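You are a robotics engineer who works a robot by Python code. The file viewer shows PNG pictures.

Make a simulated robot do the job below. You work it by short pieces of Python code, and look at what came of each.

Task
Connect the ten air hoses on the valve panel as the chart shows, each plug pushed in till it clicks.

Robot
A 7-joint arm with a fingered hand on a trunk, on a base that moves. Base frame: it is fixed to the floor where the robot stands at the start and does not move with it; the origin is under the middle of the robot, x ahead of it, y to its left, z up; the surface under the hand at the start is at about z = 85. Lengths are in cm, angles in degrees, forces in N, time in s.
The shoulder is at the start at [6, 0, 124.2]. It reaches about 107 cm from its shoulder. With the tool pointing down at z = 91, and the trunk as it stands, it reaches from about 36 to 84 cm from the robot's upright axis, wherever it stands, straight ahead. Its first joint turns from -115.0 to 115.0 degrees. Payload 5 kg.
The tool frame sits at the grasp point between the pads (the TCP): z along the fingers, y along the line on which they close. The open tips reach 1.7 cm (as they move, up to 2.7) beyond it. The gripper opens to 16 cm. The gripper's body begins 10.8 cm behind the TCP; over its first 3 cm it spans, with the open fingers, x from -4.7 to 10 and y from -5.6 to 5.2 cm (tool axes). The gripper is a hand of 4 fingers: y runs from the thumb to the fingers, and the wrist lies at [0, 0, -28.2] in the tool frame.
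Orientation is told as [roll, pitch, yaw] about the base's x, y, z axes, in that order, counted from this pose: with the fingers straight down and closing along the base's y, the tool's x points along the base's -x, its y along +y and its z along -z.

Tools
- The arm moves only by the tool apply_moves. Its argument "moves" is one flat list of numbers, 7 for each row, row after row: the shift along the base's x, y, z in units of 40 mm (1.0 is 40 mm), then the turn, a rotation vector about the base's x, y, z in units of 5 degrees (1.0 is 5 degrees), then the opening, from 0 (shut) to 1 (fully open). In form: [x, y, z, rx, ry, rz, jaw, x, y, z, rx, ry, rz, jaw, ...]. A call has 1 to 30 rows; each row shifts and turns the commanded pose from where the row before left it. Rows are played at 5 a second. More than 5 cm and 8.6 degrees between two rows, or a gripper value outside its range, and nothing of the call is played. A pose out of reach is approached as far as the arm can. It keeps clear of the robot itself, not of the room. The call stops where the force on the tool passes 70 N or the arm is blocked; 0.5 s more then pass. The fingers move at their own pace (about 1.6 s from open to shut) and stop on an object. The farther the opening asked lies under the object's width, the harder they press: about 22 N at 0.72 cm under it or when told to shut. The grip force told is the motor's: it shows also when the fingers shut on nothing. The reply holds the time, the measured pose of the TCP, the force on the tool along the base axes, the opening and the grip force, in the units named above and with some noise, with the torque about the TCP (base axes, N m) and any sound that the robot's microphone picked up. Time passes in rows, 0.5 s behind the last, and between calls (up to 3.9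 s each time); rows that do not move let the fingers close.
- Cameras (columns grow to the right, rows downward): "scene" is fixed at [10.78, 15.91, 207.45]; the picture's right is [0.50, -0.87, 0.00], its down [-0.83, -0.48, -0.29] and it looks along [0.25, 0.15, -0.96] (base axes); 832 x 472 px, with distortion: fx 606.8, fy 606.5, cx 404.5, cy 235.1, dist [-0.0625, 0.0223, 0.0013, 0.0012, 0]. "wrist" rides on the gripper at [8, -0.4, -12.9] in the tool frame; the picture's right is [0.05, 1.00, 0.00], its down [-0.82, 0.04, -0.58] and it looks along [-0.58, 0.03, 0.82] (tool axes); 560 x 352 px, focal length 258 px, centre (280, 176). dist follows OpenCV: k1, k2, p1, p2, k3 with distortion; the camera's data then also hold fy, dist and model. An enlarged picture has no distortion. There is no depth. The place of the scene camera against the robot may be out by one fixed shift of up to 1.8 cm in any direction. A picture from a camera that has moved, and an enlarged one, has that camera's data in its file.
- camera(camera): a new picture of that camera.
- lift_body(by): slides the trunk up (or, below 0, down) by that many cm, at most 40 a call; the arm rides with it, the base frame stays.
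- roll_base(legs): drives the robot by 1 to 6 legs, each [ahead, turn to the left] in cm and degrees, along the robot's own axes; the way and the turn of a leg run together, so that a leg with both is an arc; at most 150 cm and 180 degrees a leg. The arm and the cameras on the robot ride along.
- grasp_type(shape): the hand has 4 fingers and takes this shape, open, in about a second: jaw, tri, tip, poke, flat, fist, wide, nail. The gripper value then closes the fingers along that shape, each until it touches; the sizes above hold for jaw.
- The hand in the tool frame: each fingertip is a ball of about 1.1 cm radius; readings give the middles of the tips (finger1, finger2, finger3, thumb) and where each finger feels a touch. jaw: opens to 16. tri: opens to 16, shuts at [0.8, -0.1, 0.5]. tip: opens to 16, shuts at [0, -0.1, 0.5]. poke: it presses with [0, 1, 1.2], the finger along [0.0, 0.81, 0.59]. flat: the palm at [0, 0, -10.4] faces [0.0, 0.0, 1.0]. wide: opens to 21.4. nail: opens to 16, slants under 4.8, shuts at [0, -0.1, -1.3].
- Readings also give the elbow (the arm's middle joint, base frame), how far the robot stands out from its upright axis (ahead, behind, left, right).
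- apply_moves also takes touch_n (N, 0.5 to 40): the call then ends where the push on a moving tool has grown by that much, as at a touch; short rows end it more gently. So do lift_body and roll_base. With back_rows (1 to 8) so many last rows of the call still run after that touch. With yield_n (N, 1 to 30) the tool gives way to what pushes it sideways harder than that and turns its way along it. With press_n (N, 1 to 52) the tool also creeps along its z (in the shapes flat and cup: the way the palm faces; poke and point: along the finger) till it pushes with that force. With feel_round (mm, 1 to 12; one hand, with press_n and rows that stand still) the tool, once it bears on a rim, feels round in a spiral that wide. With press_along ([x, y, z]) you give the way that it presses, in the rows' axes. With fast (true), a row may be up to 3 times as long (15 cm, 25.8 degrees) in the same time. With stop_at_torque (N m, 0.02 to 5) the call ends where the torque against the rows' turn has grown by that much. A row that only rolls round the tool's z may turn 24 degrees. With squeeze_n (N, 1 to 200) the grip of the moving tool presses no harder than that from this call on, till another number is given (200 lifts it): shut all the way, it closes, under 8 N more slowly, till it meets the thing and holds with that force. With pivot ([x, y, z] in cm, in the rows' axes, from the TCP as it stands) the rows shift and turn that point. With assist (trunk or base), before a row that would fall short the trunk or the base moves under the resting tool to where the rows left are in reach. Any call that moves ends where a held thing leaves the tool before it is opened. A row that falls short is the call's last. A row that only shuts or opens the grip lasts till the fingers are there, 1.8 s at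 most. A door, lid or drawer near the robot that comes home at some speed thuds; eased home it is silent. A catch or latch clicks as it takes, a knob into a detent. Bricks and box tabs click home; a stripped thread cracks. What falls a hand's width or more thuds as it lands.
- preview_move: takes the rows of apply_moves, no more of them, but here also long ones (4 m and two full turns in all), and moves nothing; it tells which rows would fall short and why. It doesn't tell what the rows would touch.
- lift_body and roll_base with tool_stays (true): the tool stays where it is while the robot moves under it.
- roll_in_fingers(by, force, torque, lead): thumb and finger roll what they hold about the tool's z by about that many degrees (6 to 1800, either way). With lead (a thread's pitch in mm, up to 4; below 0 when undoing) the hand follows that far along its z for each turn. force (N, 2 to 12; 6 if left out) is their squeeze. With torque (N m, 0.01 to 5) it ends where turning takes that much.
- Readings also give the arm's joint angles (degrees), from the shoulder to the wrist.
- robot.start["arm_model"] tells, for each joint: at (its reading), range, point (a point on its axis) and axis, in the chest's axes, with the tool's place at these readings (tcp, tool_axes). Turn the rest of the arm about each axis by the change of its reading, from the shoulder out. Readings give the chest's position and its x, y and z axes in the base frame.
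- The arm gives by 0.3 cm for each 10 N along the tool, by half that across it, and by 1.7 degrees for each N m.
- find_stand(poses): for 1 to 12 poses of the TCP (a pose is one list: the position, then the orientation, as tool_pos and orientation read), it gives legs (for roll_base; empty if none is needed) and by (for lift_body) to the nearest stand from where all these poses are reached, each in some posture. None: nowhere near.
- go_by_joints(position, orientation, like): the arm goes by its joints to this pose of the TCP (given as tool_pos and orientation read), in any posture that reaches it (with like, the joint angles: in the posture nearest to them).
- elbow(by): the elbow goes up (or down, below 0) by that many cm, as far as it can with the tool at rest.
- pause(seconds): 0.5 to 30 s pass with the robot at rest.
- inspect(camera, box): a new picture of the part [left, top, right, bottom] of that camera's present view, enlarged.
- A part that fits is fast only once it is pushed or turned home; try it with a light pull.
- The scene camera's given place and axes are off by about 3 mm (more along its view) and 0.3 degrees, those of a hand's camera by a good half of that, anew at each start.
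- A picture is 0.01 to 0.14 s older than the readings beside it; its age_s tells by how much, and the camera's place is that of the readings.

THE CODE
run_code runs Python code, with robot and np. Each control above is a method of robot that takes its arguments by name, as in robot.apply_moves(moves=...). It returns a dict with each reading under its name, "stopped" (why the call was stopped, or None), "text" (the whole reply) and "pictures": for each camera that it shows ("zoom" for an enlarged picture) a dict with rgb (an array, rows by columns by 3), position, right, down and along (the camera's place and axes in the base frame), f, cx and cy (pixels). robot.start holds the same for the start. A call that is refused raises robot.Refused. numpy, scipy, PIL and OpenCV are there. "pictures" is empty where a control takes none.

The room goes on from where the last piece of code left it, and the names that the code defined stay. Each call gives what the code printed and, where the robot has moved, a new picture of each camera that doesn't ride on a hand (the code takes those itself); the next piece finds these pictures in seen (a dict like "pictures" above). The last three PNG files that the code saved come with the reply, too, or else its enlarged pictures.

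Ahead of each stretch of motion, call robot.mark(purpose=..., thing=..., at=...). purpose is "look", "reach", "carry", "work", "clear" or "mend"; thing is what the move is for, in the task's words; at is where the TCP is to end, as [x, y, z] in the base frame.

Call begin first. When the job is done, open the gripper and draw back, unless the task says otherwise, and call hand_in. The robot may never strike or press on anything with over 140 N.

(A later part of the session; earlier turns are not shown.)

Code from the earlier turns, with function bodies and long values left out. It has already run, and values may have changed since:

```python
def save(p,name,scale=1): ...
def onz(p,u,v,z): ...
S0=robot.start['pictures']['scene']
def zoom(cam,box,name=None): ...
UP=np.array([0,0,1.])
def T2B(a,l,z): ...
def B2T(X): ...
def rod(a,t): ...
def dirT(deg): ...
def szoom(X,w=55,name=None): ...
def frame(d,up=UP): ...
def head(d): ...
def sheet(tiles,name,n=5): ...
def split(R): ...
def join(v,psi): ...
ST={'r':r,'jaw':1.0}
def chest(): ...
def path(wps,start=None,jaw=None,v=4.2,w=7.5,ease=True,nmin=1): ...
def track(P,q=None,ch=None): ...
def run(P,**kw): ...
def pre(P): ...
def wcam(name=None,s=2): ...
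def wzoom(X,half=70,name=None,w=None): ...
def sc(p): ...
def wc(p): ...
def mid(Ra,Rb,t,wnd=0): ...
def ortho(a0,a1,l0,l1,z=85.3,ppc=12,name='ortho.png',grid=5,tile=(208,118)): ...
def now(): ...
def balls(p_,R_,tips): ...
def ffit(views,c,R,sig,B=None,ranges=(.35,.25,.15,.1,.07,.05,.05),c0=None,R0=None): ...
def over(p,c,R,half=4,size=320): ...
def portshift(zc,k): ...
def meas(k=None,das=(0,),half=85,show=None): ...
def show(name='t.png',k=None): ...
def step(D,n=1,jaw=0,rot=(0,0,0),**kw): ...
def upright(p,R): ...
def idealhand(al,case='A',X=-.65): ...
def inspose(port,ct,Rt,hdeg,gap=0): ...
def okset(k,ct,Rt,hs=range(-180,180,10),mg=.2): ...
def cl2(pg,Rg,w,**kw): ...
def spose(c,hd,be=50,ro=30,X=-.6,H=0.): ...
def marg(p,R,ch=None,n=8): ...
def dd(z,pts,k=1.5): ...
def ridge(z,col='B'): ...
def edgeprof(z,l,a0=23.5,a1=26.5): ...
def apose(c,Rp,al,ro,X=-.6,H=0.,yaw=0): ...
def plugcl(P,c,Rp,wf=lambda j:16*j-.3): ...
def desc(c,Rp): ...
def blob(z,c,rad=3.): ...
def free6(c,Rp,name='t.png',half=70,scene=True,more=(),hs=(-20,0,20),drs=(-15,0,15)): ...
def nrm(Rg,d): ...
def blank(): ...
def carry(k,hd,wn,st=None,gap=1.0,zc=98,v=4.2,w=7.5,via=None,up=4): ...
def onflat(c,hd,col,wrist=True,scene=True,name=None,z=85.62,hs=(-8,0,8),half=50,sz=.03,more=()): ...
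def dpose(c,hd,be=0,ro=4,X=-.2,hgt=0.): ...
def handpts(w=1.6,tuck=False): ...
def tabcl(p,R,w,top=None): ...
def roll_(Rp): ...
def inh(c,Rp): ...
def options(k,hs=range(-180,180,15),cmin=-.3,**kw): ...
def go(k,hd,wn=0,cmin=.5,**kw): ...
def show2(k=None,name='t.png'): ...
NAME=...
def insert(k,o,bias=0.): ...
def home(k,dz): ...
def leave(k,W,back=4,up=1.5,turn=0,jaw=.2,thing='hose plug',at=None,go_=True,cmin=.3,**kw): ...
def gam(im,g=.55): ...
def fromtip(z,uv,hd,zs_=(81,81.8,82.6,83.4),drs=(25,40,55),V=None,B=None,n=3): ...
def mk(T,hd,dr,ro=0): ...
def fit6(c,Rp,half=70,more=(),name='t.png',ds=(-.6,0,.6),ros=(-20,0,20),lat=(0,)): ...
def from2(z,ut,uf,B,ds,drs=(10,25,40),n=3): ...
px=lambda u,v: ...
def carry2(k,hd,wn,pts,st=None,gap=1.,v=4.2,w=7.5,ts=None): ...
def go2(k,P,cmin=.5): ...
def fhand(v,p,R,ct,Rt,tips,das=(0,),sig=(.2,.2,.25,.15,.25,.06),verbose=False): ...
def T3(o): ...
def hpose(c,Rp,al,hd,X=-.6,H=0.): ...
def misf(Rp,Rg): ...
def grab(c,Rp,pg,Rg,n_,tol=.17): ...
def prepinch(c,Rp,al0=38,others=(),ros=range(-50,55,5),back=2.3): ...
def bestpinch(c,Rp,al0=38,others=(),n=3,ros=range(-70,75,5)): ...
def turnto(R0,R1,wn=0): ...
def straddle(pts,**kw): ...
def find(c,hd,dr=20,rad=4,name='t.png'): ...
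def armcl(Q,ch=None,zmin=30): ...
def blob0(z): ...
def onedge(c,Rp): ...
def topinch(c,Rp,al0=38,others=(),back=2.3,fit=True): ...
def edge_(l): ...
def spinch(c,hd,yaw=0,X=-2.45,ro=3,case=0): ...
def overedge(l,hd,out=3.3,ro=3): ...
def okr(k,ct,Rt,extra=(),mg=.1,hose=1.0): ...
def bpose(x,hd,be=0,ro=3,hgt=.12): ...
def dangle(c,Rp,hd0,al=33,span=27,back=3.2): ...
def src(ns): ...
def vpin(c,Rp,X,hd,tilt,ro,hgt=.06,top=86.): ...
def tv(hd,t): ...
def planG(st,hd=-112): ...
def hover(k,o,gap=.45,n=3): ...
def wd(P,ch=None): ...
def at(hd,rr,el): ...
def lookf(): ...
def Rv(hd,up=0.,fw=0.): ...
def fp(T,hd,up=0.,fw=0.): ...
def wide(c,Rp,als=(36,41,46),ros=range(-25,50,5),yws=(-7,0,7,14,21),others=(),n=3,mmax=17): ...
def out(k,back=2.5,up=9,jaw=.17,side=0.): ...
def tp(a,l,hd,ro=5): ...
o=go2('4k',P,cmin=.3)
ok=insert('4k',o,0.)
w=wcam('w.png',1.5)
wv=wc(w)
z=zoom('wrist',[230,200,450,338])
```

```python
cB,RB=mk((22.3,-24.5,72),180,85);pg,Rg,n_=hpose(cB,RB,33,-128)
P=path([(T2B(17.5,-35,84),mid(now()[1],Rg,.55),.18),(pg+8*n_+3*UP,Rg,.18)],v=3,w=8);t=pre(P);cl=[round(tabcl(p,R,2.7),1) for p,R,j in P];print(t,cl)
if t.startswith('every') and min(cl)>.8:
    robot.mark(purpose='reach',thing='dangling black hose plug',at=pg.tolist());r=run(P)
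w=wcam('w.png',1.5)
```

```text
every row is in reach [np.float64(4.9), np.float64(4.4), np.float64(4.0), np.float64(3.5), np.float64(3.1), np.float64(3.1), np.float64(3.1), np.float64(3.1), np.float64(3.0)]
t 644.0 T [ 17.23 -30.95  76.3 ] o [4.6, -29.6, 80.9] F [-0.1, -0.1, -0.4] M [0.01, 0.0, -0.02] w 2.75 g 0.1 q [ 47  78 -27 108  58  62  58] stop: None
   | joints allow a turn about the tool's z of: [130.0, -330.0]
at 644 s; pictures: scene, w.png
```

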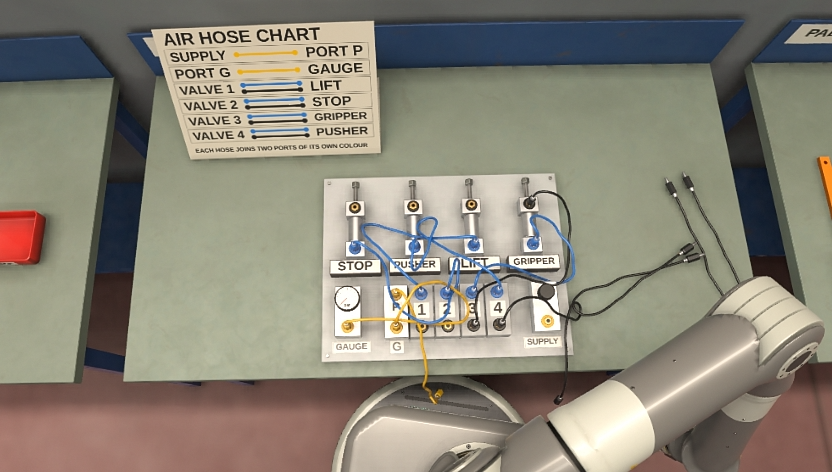

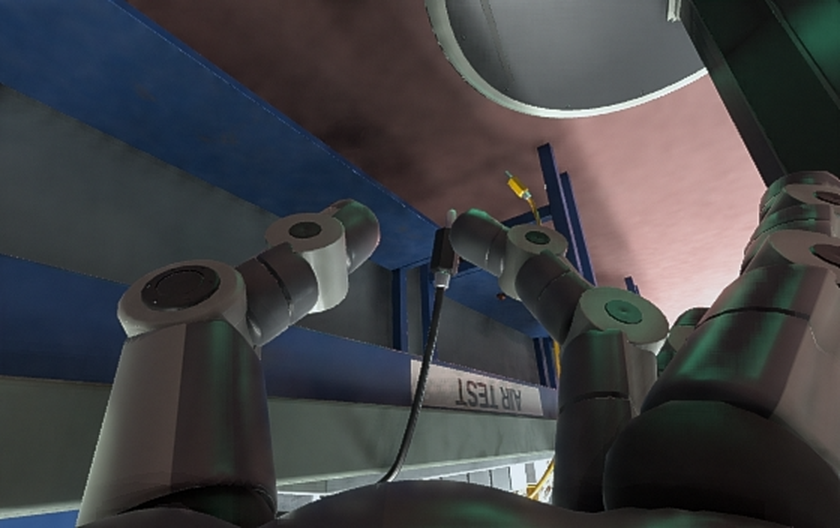

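```python
wv=wc(w);ortho(17,62,-58,-6,z=86,ppc=19,name='o.png')
X0=T3([(wv,446/1.5,250/1.5),(sc(S0),560,400)]);print(B2T(X0))
XY=T3([(wv,515/1.5,186/1.5),(sc(S0),438,394)]);print('yellow',B2T(XY))
p,R=now();B=balls(p,R,ST['r']['fingertips']);V=[wc(wzoom(X0,50)),szoom(X0,25)]
res=[ffit(V,X0,frame(dirT(h)*np.cos(np.radians(dr))-UP*np.sin(np.radians(dr)))@rod(np.array([1.,0,0]),np.radians(ro)),(.8,.8,.8,.3,.3,.5),B,ranges=(.5,.35,.25,.15,.1,.07,.05)) for ro in (0,20,40) for h in (150,180,210) for dr in (68,80)]
res.sort(key=lambda o:-o[3]);c,Rp=res[0][:2];print(desc(c,Rp),res[0][2:]);sheet([gam(over(v,c,Rp,4,330),.6) for v in V],'t.png')
print([(h,round(misf(Rp,hpose(c,Rp,33,h)[1])),round(float(tabcl(*hpose(c,Rp,33,h)[:2],2.6)),1)) for h in range(-170,-95,8)])
```

```text
[ 19.6  -24.75  73.58]
yellow [22.5   0.37 53.22]
[ 19.71 -24.59  73.68] hd 174 droop 77 roll -16 (0.531496062992126, 2.497621774673462)
[(-170, 30, 3.6), (-162, 21, 3.2), (-154, 13, 2.5), (-146, 5, 1.9), (-138, 3, 1.0), (-130, 11, 0.2), (-122, 19, -0.6), (-114, 26, -1.4), (-106, 26, -1.7), (-98, 18, -1.7)]
at 644 s; pictures: o.png, t.png
```

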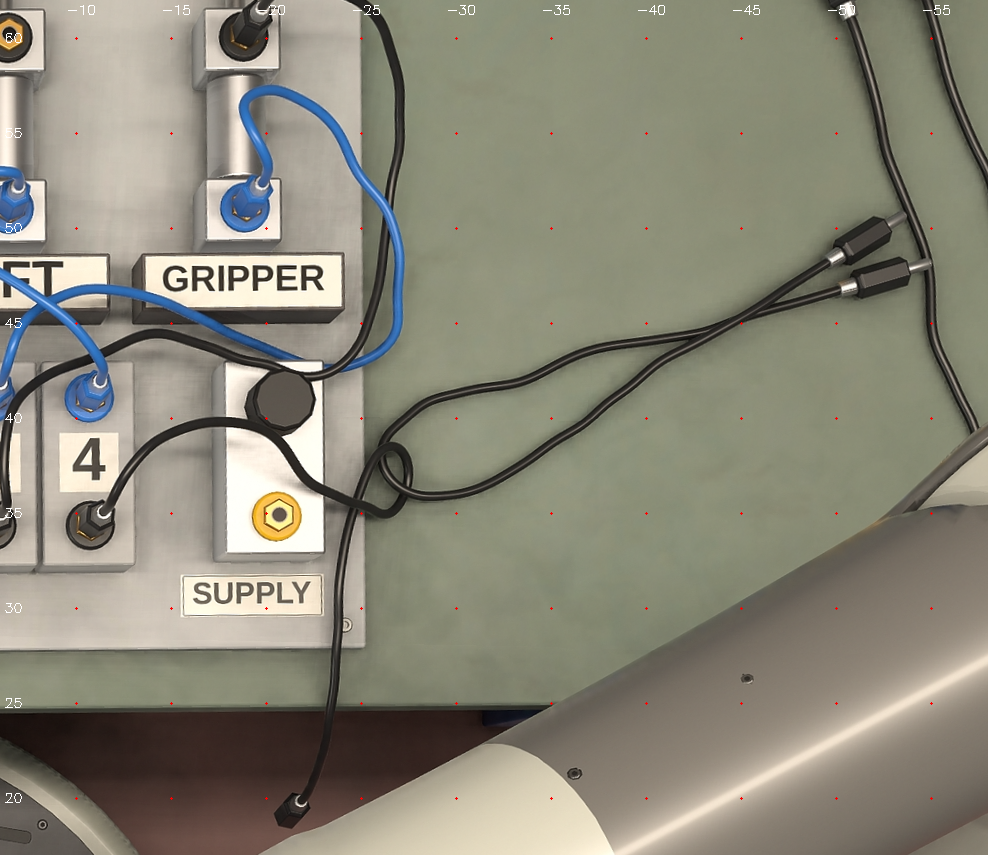

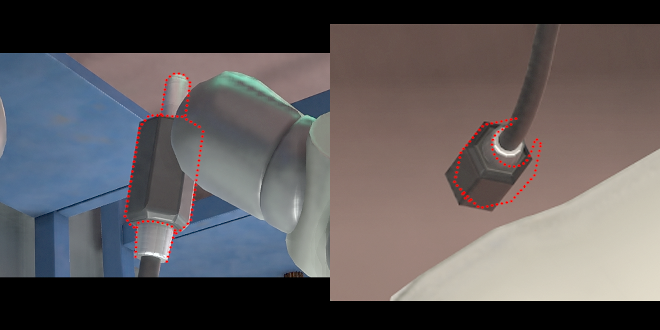

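```python
s=szoom(T2B(36.5,-25.5,87),20);save(gam(s['rgb'],.55),'s.png',1.2)
```

```text
at 644 s; pictures: s.png
```

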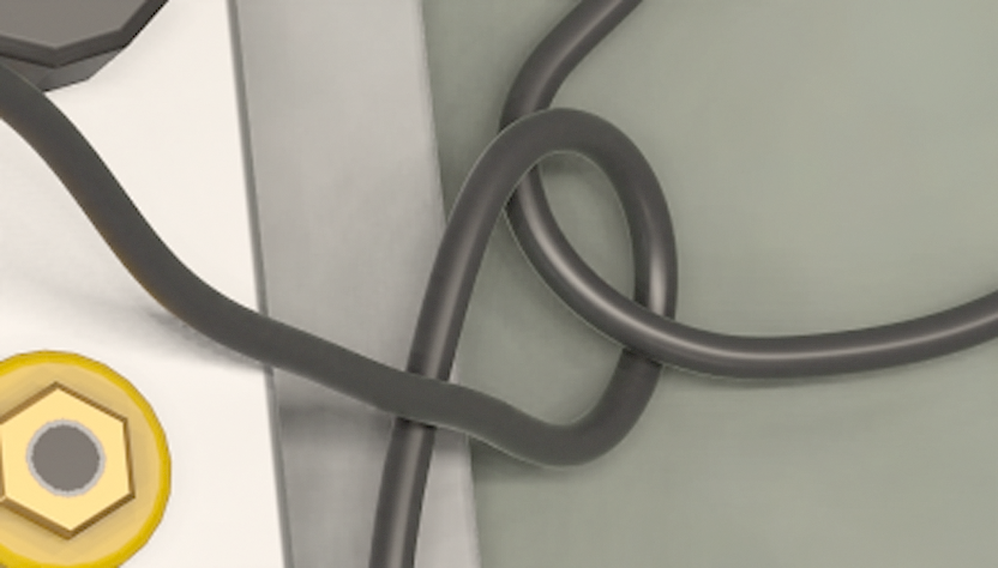

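```python
c,Rp,ok=dangle(c,Rp,-140,33,span=6,back=3.4);print(ok)
if ok: print(okr('PUk',ST['ct'],ST['Rt']))
```

```text
-140 1 1.2 every row is in reach
t 644.9 T [ 17.03 -26.94  75.45] o [10.9, -23.2, 66.7] F [-0.4, -0.3, -1.0] M [-0.01, 0.01, 0.03] w 2.75 g 0.0 q [ 42  79 -27 116  71  56  66] stop: None
   | joints allow a turn about the tool's z of: [110.0, -360.0]
plug [ 19.93 -24.42  73.49] hd 179 droop 76 roll 6 q 0.88 s 4.1 2nd [ 19.92 -24.43  73.5 ]
-155 3
t 646.3 T [ 19.89 -24.43  74.74] o [7.2, -19.8, 54.0] F [-0.3, 0.6, -0.2] M [0.0, 0.0, -0.04] w 2.37 g 0.0 q [ 39  78 -23 124  94  54  62] stop: None
   | joints allow a turn about the tool's z of: [110.0, -230.0]
c [ 0.41 -0.12  1.  ] alpha 33.6 side 0.0 pinch X -0.67 H -0.07 q 0.83 tilt 15.0 
w 0.94 g 21.7 ['touch: [-, [-0.04, 0.8, 0.49], -, [-0.22, -0.64, 0.49]]']
c [0.46 0.01 0.81] alpha 33.1 side -2.5 pinch X -0.52 H -0.26 q 0.83 tilt 13.5 
True
-180..-135 -85..-85 -55..0 60..175
at 648 s; pictures: scene, t.png
```

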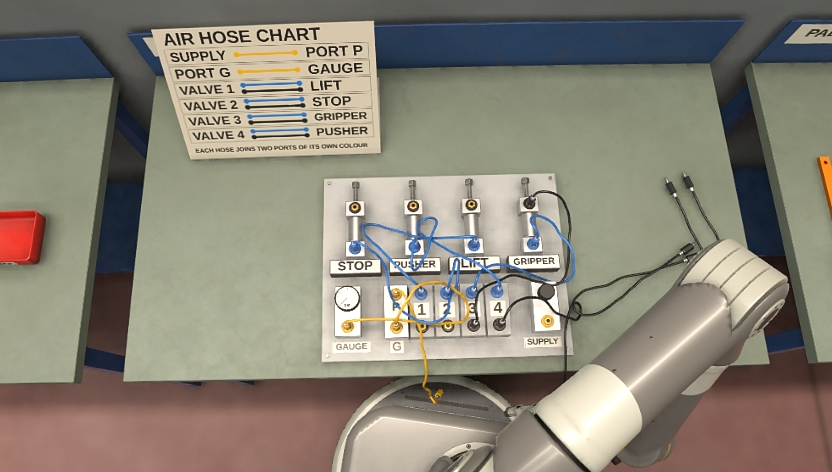

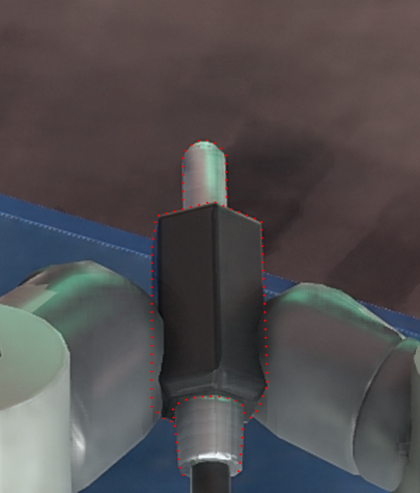

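```python
p,R=now();dq=(split(inspose('PUk',ST['ct'],ST['Rt'],80,1)[1])[1]-split(R)[1]+180)%360-180;wn=0 if dq>0 else 1;print(dq)
P=carry2('PUk',80,wn,[(18.5,-31,89),(27,-36,101),(42,-32,107),(55,-17,108),(60.5,0,103.5)],w=8.3,ts=[.06,.22,.5,.76,.94,1.]);Q,e,m=track(P);print(e,m.round())
cl=[cl2(p,R,1.4)[0][:2] for p,R,j in P[1:]];t=pre(P);print(len(P),min(cl),t)
if t.startswith('every') and min(cl)[0]>.5:
    robot.mark(purpose='carry',thing='black hose plug to port '+NAME['PUk'],at=P[-1][0].tolist());r=run(P[:24]);w=wcam('w.png',1.4)
else: blank()
```

```text
-128.58412011708853
0.01983881113852062 [ 67.  41. 120.  14.  73.  95.  85.]
35 (2.8, 'PUk') every row is in reach
t 652.9 T [ 51.3  -22.07 107.89] o [17.7, 0.3, -146.0] F [-0.6, -0.5, -0.1] M [0.01, 0.0, -0.03] w 0.94 g 22.3 q [-32  35 -45 118   6  35  50] stop: None
   | touch: [-, [0.02, 0.8, 0.54], -, [-0.08, -0.61, 0.42]]
   | joints allow a turn about the tool's z of: [190.0, -270.0]
at 653 s; pictures: scene, w.png
```

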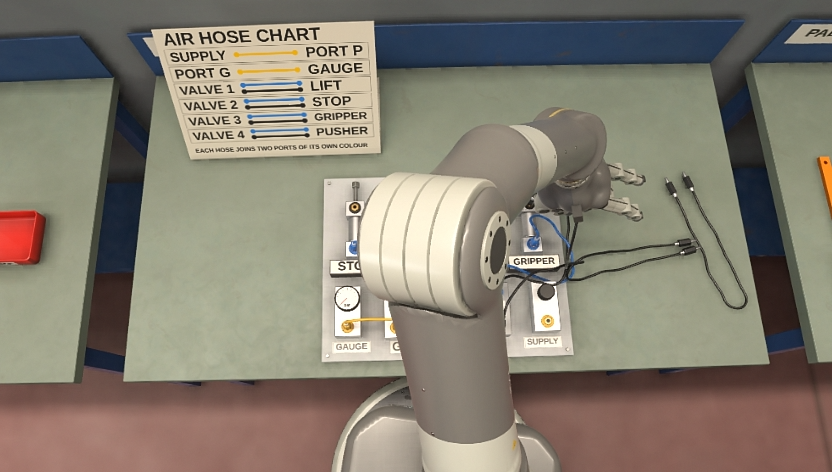

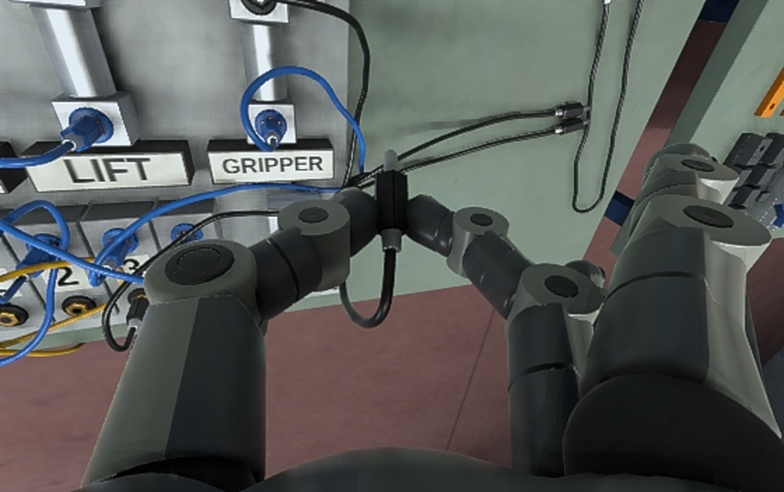

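```python
r=run(P[23:]);o=meas('PUk',das=(-15,0,15));show2('PUk');w=wcam('w.png',1.4)
```

```text
t 655.9 T [58.76  6.24 94.35] o [2.6, -33.0, -74.4] F [-0.5, -0.6, -0.4] M [0.0, -0.01, -0.02] w 0.94 g 21.5 q [-50  62 -27  88 -20  61  25] stop: None
   | touch: [-, [0.01, 0.87, 0.58], -, [0.0, -0.56, 0.41]]
   | joints allow a turn about the tool's z of: [200.0, -220.0]
c [0.47 0.03 0.84] alpha 35.4 side -2.4 pinch X -0.56 H -0.23 q 0.83 tilt 2.4  | tip-port [0.28 0.2  0.65] portshift [ 0.08 -0.01 -0.02] 0.93
at 656 s; pictures: scene, t.png, w.png
```

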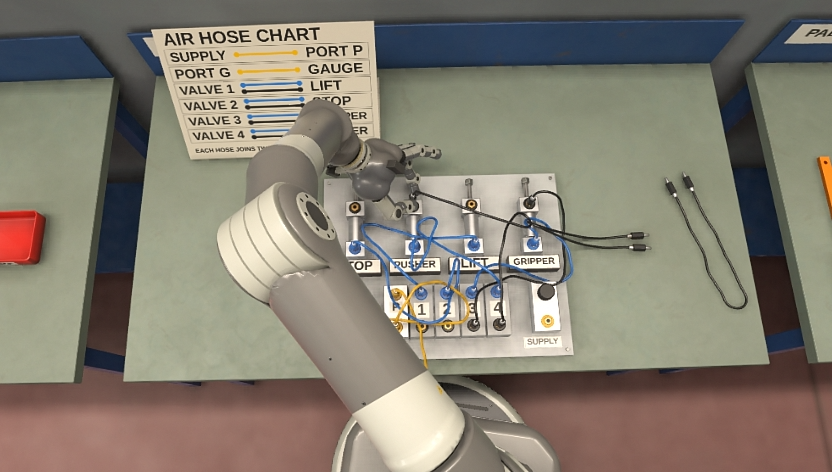

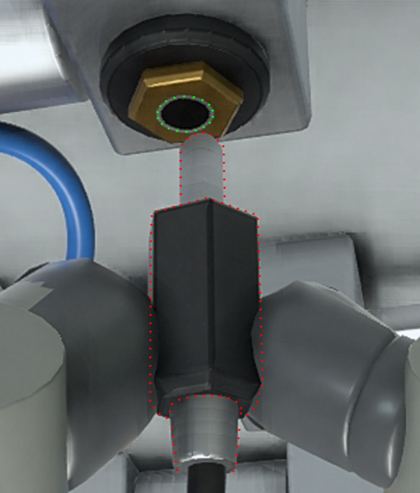

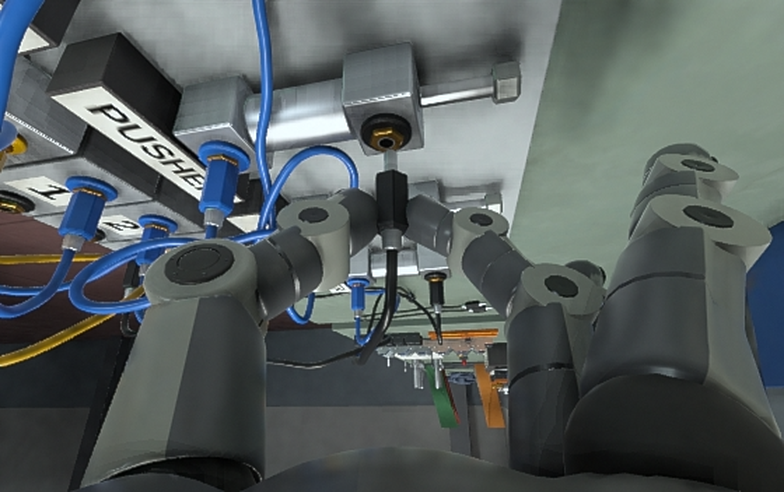

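```python
ok=insert('PUk',o,0.);print(ok)
```

```text
enter depth 0.40 F [0.6, -0.4, 2.6] None
push F [-0.9, -1.8, 8.8] snap True None ['heard: snap']
pull F [0.6, -0.6, -7.3]
c [0.39 0.   0.99] alpha 39.1 side -2.7 pinch X -0.64 H -0.03 q 0.58 tilt 4.2  | tip-port [ 0.09  0.04 -1.53] portshift [-0.06  0.08 -0.18] 0.35
True
at 660 s; pictures: scene, t.png
```

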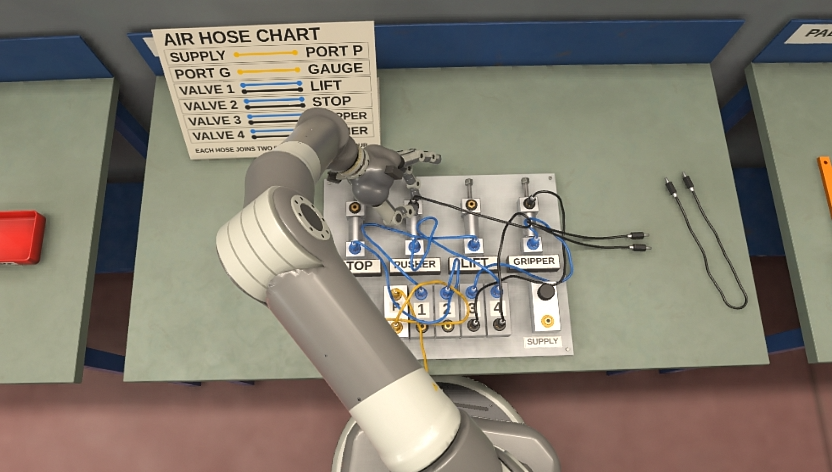

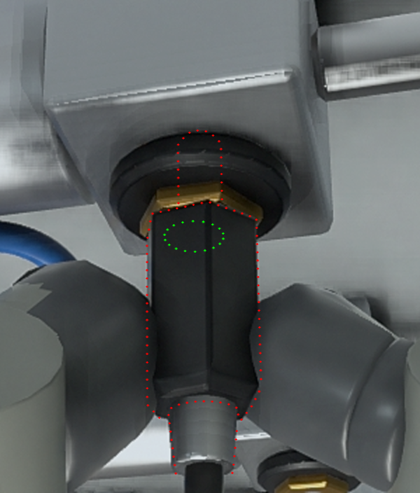

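```python
ortho(28,68,-58,2,z=87,ppc=18,name='o.png');s=szoom(T2B(52,-17,94),36);save(gam(s['rgb'],.6),'s.png',1.2)
```

```text
at 660 s; pictures: o.png, s.png
```

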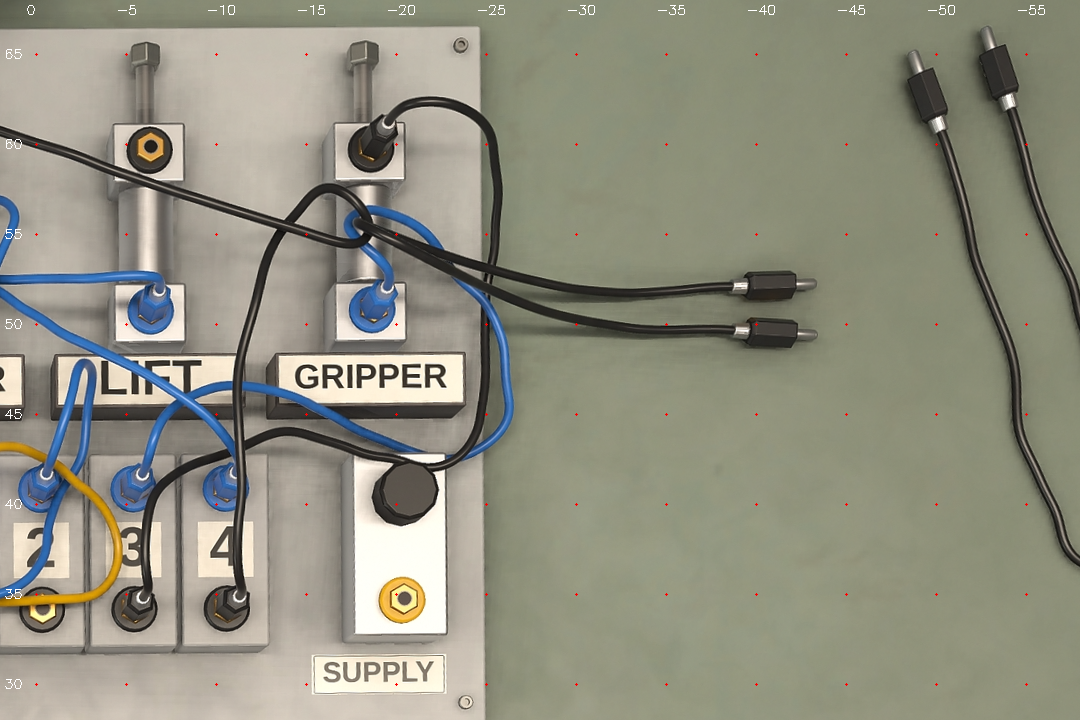

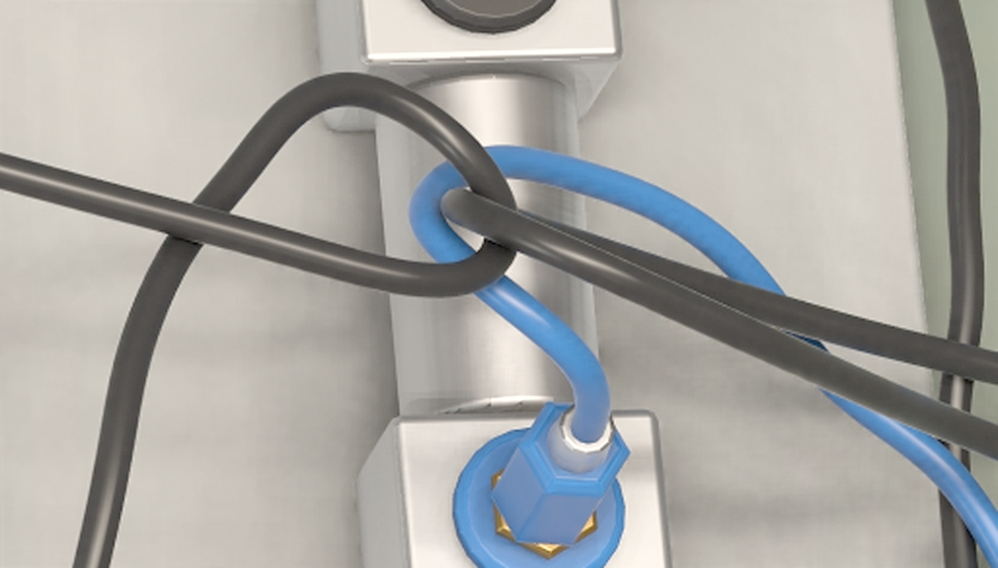

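```python
ck,Rk=onflat(T2B(49.9,-41.1,85.62),-92,'K',wrist=False);co,Ro=onflat(T2B(52.5,-41,85.62),-90,'K',wrist=False)
pg,Rg=spinch(ck,head(Rk[:,0]),-6,X=-2.7,ro=4)
if out('PUk',back=3,up=10):
    p,R=now();v0,q0=split(R);dq=(split(Rg)[1]-q0+180)%360-180;f=turnto(R,Rg,-1 if dq>0 else 0)
    P=path([(T2B(59,-8,109),f(.3,.6),.15),(T2B(53,-32,105),f(.78,1),.11),(T2B(50.5,-38,97),f(.97,1),.1),(pg+3.8*UP,Rg,.09)],w=8.3);t=pre(P);cl=[cl2(p,R,2.)[0][:2] for p,R,j in P[1:]];print(t,cl[::2])
    if t.startswith('every') and min(cl)[0]>.5:
        robot.mark(purpose='reach',thing='black hose plug',at=pg.tolist());r=run(P)
        ck,Rk=onflat(ck,-92,'K',scene=False,half=75,name='t.png')
w=wcam('w.png',1.5)
```

```text
plug [ 49.91 -41.3   85.62] hd -93 droop 1 roll -1 q 0.65 s 2.8
plug [ 52.55 -41.22  85.62] hd -89 droop -1 roll -2 q 0.68 s 3.0
t 665.1 T [ 58.95   8.92 102.37] o [2.8, -34.8, -74.4] F [0.3, 0.6, 0.5] M [0.0, 0.01, 0.01] w 2.83 g 0.1 q [-54  56 -29  87 -26  72  21] stop: None
   | joints allow a turn about the tool's z of: [210.0, -210.0]
turn -175
every row is in reach [(1.7, 'chart'), (4.9, 'chart'), (5.4, 'chart'), (11.6, 'chart'), (12.9, 'GRk'), (11.6, 'GRk'), (10.7, 'GRk'), (11.4, 'GRk'), (13.2, 'GRk'), (15.4, 'GRb'), (13.2, 'T'), (6.0, 'T')]
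t 670.3 T [ 49.84 -38.55  91.14] o [4.3, 0.2, 111.8] F [-0.9, -0.3, -0.1] M [0.02, -0.03, -0.02] w 1.46 g 0.1 q [ -3  71 -49  90  43  62  96] stop: None
   | joints allow a turn about the tool's z of: [90.0, -340.0]
plug [ 49.7  -41.2   85.62] hd -89 droop 1 roll -0 q 0.37 s 1.3
at 670 s; pictures: scene, t.png, w.png
```

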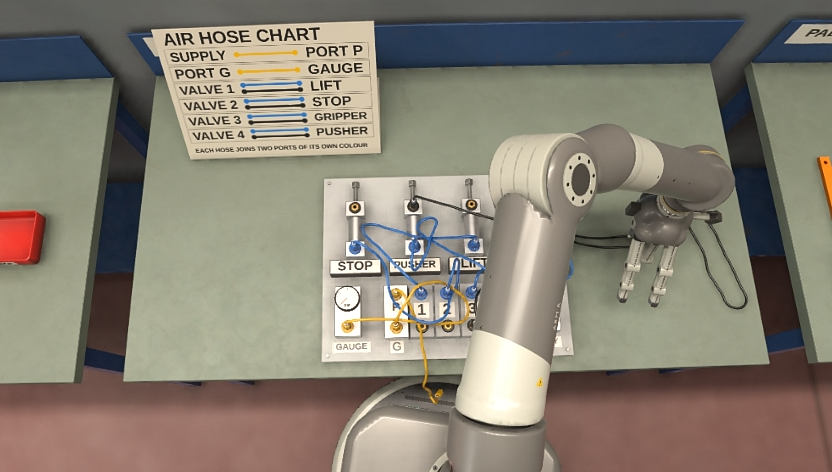

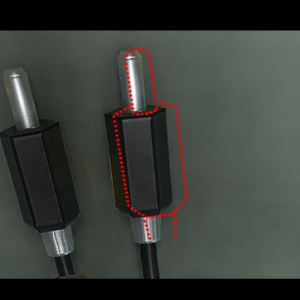

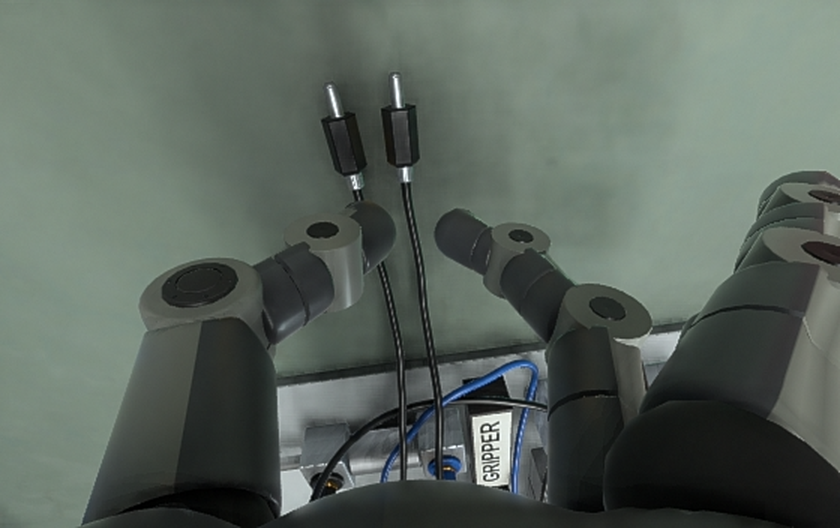

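```python
wv=wc(w);f1=onz(wv,406/1.5,182/1.5,85.65);f2=onz(wv,358/1.5,188/1.5,85.65);print(B2T(f1),B2T(f2))
x=f1+.65*dirT(88)+.45*dirT(175);pg,Rg=dpose(np.r_[x[:2],85.62],-98,X=0,hgt=.12,ro=4)
W=[tp(48,-42,-114,4),tp(42.5,-44,-132,4),tp(33,-43,-142,4)]+overedge(-46,-142,out=4.3,ro=4)
P=path(W,start=(pg,Rg),jaw=0,v=3.);cl=[cl2(p,R,0.)[1][:2] for p,R,j in P];t=pre([(*now(),0)]+P);print(len(P),cl[::2],t)
if t.startswith('every'):
    r=run(path([(pg,Rg,.09)],v=1.5));r=step([0,0,0],1,0,squeeze_n=4);print(r['width'],r['force'])
    P=path(W,jaw=0,v=3.);robot.mark(purpose='work',thing='slide the black hose plug over the bench edge for a grip',at=W[-1][0].tolist());r=run(P);w=wcam('w.png',1.4)
else: blank()
```

```text
[ 50.09 -38.95  85.65] [ 52.51 -38.98  85.65]
14 [(7.7, 'b0'), (8.4, 'b0'), (8.3, 'b0'), (7.3, 'b0'), (6.0, 'b0'), (8.2, 'b0'), (13.5, 'b0')] every row is in reach
t 671.7 T [ 49.56 -38.12  87.3 ] o [3.9, 0.1, 113.2] F [-0.8, -0.9, 0.4] M [-0.05, 0.01, 0.03] w 1.48 g 0.0 q [ -2  74 -46  89  47  58  95] stop: None
   | joints allow a turn about the tool's z of: [90.0, -340.0]
0.0 [0.8, 0.1, 0.1]
t 675.9 T [ 22.19 -48.14  86.62] o [4.2, 0.0, 69.5] F [0.1, 1.8, -1.0] M [-0.01, -0.01, -0.01] w 0.0 g 3.7 q [ 20  75 -51 103  60  60  95] stop: None
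   | joints allow a turn about the tool's z of: [90.0, -360.0]
at 676 s; pictures: scene, w.png
```

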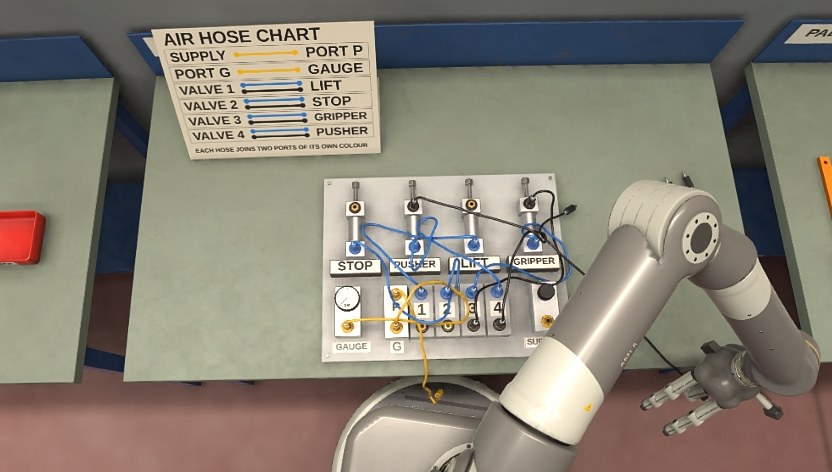

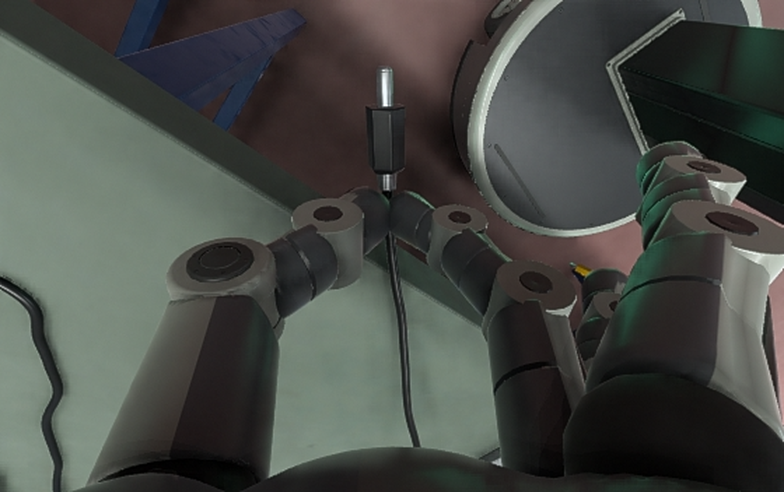

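```python
s=szoom(T2B(54,-22,93),45);save(gam(s['rgb'],.65),'s.png',1.3)
```

```text
at 676 s; pictures: s.png
```

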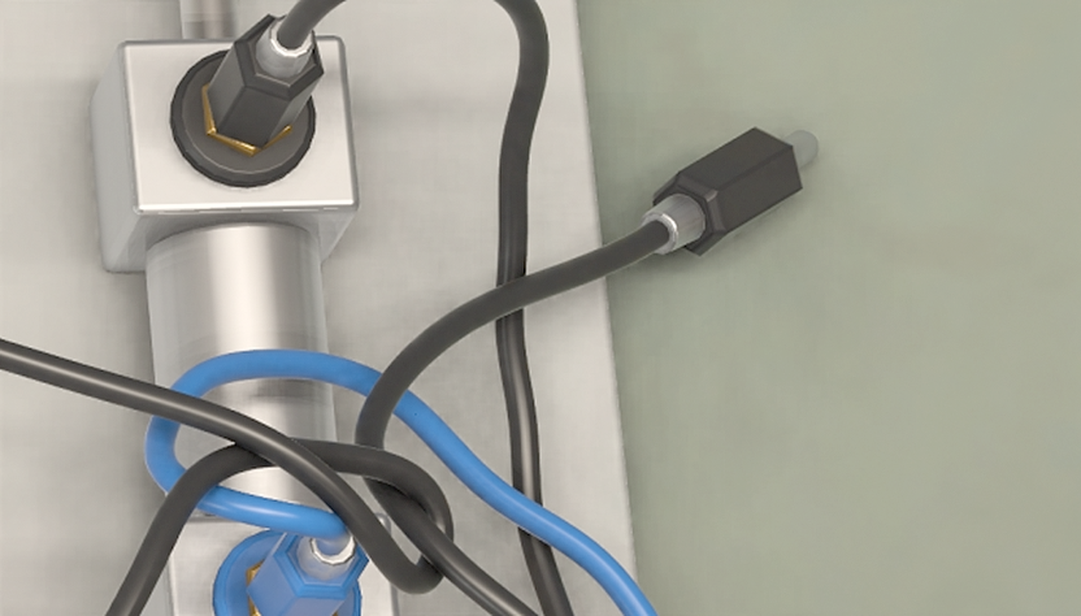

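```python
r=step(T2B(.9,.8,-.2),2,0);print(r['force']);r=step([0,0,.2],1,.17);p,R=now()
w=wcam('w.png',1.4);z=wzoom(p+R@np.array([1,0,2.6]),110);save(gam(z['rgb'],.6),'z.png',1.2)
```

```text
[0.9, -0.4, -1.2]
at 678 s; pictures: scene, w.png, z.png
```

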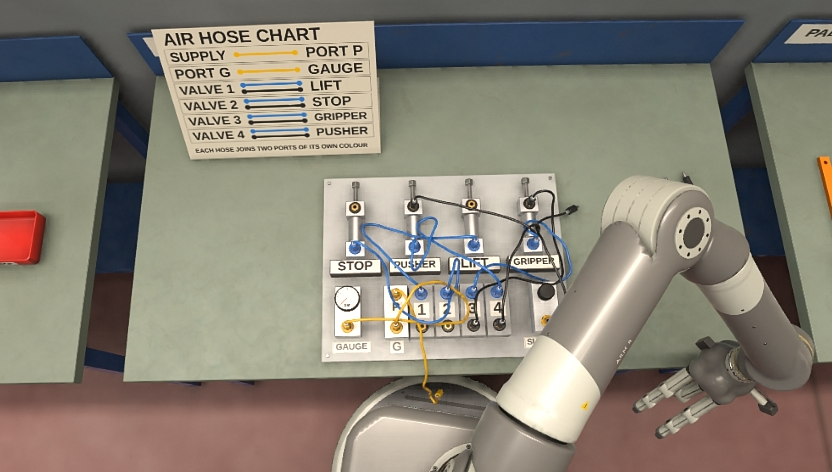

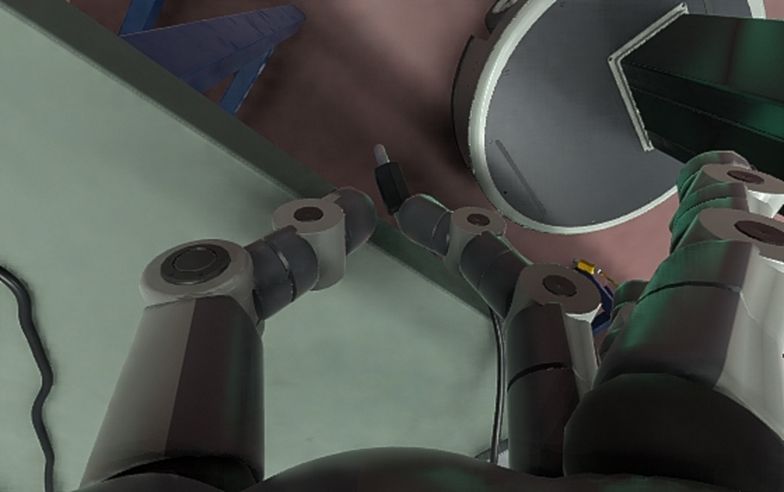

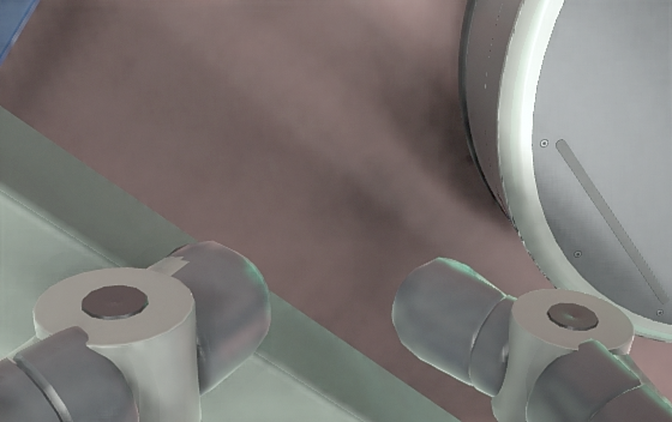

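```python
w=wcam('w.png',1.5);S1=robot.camera(camera='scene')['pictures']['scene'];save(S1,'s.png')
```

```text
at 682 s; pictures: w.png, s.png
```

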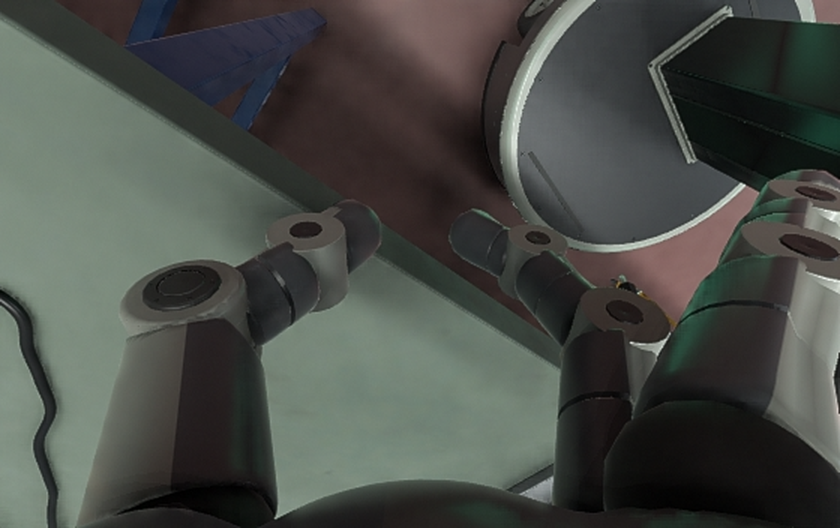

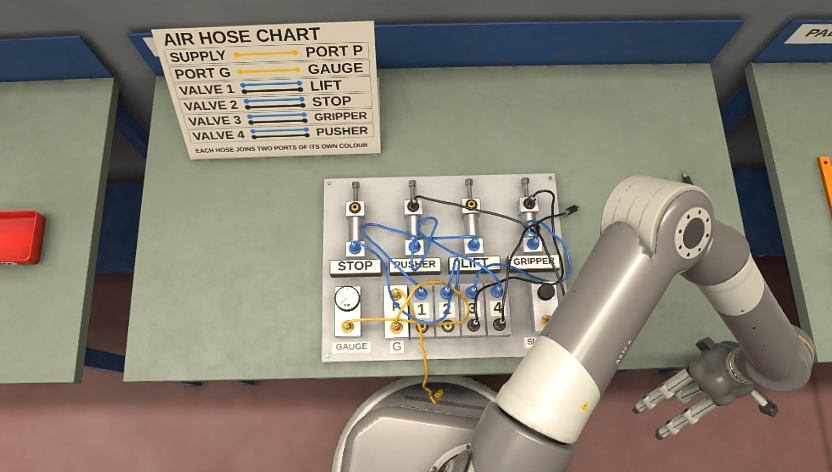

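```python
cB,RB=mk((21,-23.5,69),180,85);pg,Rg,n_=hpose(cB,RB,33,-132)
P=path([(T2B(19,-44,86.5),now()[1],.18),(T2B(16.5,-36,81),mid(now()[1],Rg,.6),.18),(pg+8*n_+3.5*UP,Rg,.18)],v=3.2,w=8);t=pre(P);cl=[round(float(tabcl(p,R,2.7)),1) for p,R,j in P];print(t,cl)
if t.startswith('every') and min(cl[1:])>.1:
    robot.mark(purpose='reach',thing='dangling black hose plug',at=pg.tolist());r=run(P)
w=wcam('w.png',1.5)
```

```text
every row is in reach [0.2, 1.3, 2.8, 3.4, 3.5, 3.7, 4.1, 4.7, 5.1, 5.2]
t 683.7 T [ 15.86 -29.42  73.72] o [4.5, -29.9, 77.0] F [0.2, 0.9, 0.0] M [-0.03, 0.02, 0.02] w 2.98 g 0.0 q [ 46  84 -30 108  66  66  53] stop: None
   | joints allow a turn about the tool's z of: [130.0, -330.0]
at 684 s; pictures: scene, w.png
```

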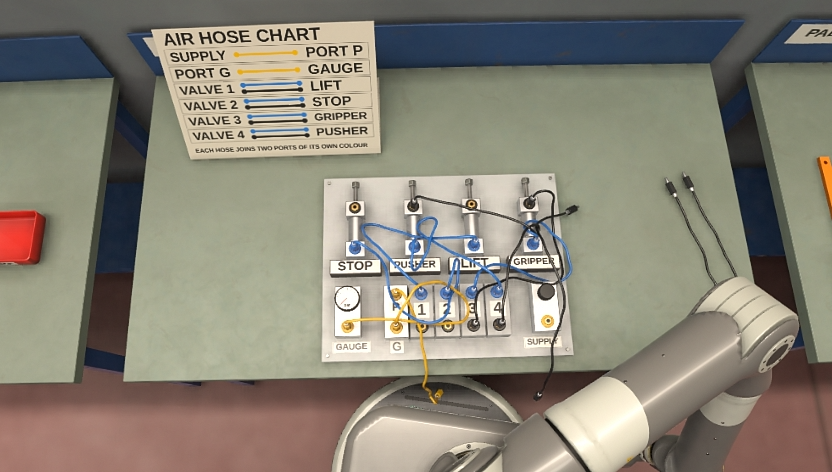

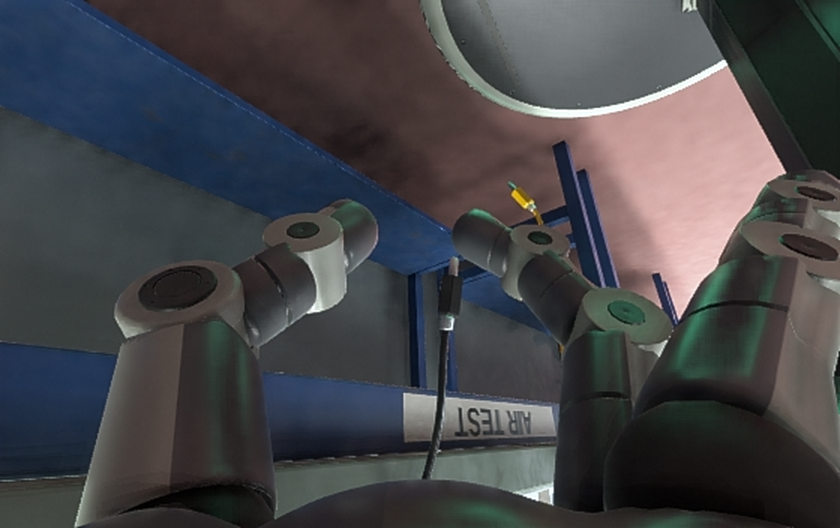

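```python
def fitd(X0,hs=(150,180,210),drs=(60,72,84),scene=True,half=50):
    p,R=now();B=balls(p,R,ST['r']['fingertips']);V=[wc(wzoom(X0,half))]
    res=[ffit(V,X0,frame(dirT(h)*np.cos(np.radians(dr))-UP*np.sin(np.radians(dr)))@rod(np.array([1.,0,0]),np.radians(ro)),(.4,.4,.4,.3,.3,.5),B,ranges=(.5,.35,.25,.15,.1,.07,.05)) for ro in (0,20,40) for h in hs for dr in drs]
    res.sort(key=lambda o:-o[3]);c,Rp=res[0][:2];print(desc(c,Rp),res[0][2:]);sheet([gam(over(v,c,Rp,4,330),.6) for v in V+([szoom(X0,25)] if scene else [])],'t.png');return c,Rp
wv=wc(w);X0=T3([(wv,450/1.5,297/1.5),(sc(S0),539,395)]);print(B2T(X0));c,Rp=fitd(X0)
print([(h,round(misf(Rp,hpose(c,Rp,33,h)[1])),round(float(tabcl(*hpose(c,Rp,33,h)[:2],2.6)),1),round(wd([(*hpose(c,Rp,33,h)[:2],0)])[0])) for h in range(-180,-105,8)])
```

```text
[ 20.73 -20.5   72.43]
[ 20.79 -20.3   72.39] hd 176 droop 77 roll -24 (0.88268156424581, 3.979355812072754)
[(-180, 10, 0.8, 38), (-172, 18, 2.5, 39), (-164, 26, 2.2, 40), (-156, 25, 1.6, 42), (-148, 17, 1.0, 44), (-140, 9, 0.2, 45), (-132, 1, -0.6, 47), (-124, 7, -1.5, 48), (-116, 14, -1.7, 50), (-108, 22, -2.0, 51)]
at 684 s; pictures: t.png
```

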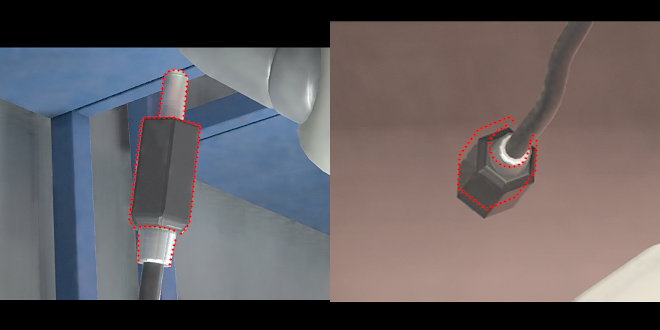

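```python
def dangle2(c,Rp,hd0,al=33,span=12,back=3.4,solid=True):
    def pick(h0,sp): return min(range(h0-sp,h0+sp+1,2),key=lambda h:(misf(Rp,hpose(c,Rp,al,h)[1])/10)**2+(30*max(0,.15-tabcl(*hpose(c,Rp,al,h)[:2],2.4)) if solid else 0)+.01*abs(h-h0))
    hd=pick(hd0,span);pg,Rg,n_=hpose(c,Rp,al,hd);P=path([(pg+back*n_,Rg,.18)],v=2.5);t=pre(P+[(pg,Rg,.15)]);print(hd,round(misf(Rp,Rg)),round(tabcl(pg,Rg,2.4),1),t)
    if not t.startswith('every'): blank();return c,Rp,False
    robot.mark(purpose='reach',thing='dangling hose plug',at=pg.tolist());run(P);c,Rp=fit6(c,Rp,name=None,lat=(-.3,0,.3))
    hd=pick(hd,14);pg,Rg,n_=hpose(c,Rp,al,hd);t=pre(path([(pg+1.7*n_,Rg,.17),(pg,Rg,.15)],v=1.4));print(hd,round(misf(Rp,Rg)),round(tabcl(pg,Rg,2.4),1),t)
    if not t.startswith('every'): blank();return c,Rp,False
    return c,Rp,grab(c,Rp,pg,Rg,n_)
c,Rp,ok=dangle2(c,Rp,-139);print(ok)
if ok: print(okr('1k',ST['ct'],ST['Rt']),'|',okr('2k',ST['ct'],ST['Rt']))
```

```text
-139 8 0.1 every row is in reach
t 684.9 T [ 18.17 -22.57  73.99] o [9.4, -23.5, 68.5] F [0.8, -0.1, -0.5] M [0.02, 0.01, -0.02] w 2.98 g 0.1 q [ 36  82 -27 120  82  59  56] stop: None
   | joints allow a turn about the tool's z of: [110.0, -360.0]
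plug [ 20.81 -20.5   72.32] hd 177 droop 77 roll -18 q 0.88 s 4.2 2nd [ 20.81 -20.5   72.31]
-141 6 0.3 every row is in reach
t 686.1 T [ 20.74 -20.27  73.56] o [9.7, -23.2, 66.9] F [0.7, 0.2, 0.0] M [-0.02, -0.02, -0.01] w 2.46 g 0.0 q [ 33  82 -24 122  87  58  58] stop: None
   | joints allow a turn about the tool's z of: [110.0, -230.0]
c [ 0.28 -0.21  1.1 ] alpha 34.2 side -0.1 pinch X -0.69 H 0.09 q 0.86 tilt 13.6 
w 1.29 g 22.2 ['touch: [-, [-0.04, 0.62, 0.52], -, [0.07, -0.75, 0.31]]']
c [ 0.27 -0.27  1.02] alpha 34.2 side 0.3 pinch X -0.65 H 0.11 q 0.83 tilt 13.9 
True
-170..-85 | -125..-85 50..50
at 687 s; pictures: scene, t.png
```

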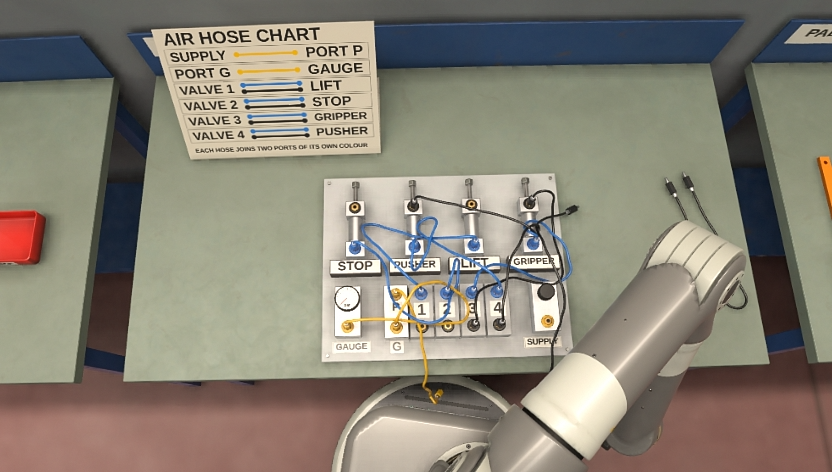

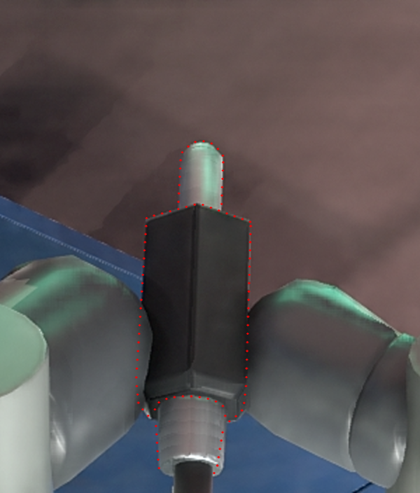

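```python
def plan1(st,k='1k',hd=-94,off=(-2.6,-2.2,0)):
    pi,Ri=inspose(k,ST['ct'],ST['Rt'],hd,.5);p0,R0=st;v0,q0=split(R0);v1,q1=split(Ri);dq=(q1-q0+180)%360-180;f=lambda t,v:join(v,q0+dq*t)
    W=[(T2B(18.3,-25,90),f(.15,tv(-118,28)),0),(T2B(24,-19,98),f(.6,tv(-95,32)),0),(T2B(28.5,-6,97.5),f(.95,tv(-85,34)),0),(pi+T2B(off[0]-.6,off[1]-.8,1.2),Ri,0),(pi+T2B(*off),Ri,0)]
    return path(W,start=st,jaw=0,w=8,v=3.8)
p,R=now();ch=list(chest());ch[2]+=5.8;p1=p+T2B(-2.2,-2,0)
P=plan1((p1+5.8*UP,R));Q,e,m=track(P,ch=ch);print(len(P),round(e,2),m.round(),wd(P,ch),[cl2(p_,R_,1.2)[0][:2] for p_,R_,j in P[::2]]);blank()
```

```text
15 0.0 [ 71.  67. 118.   5.  82. 106.  95.] [46, 46, 45, 43, 42, 41, 41, 40, 39, 38, 37, 36, 34, 33, 34] [(2.8, 'T'), (3.6, 'T'), (6.2, 'T'), (9.2, 'b0'), (6.7, '4k'), (2.6, '4k'), (2.0, '3k'), (2.6, '1k')]
at 687 s; pictures: t.png
```

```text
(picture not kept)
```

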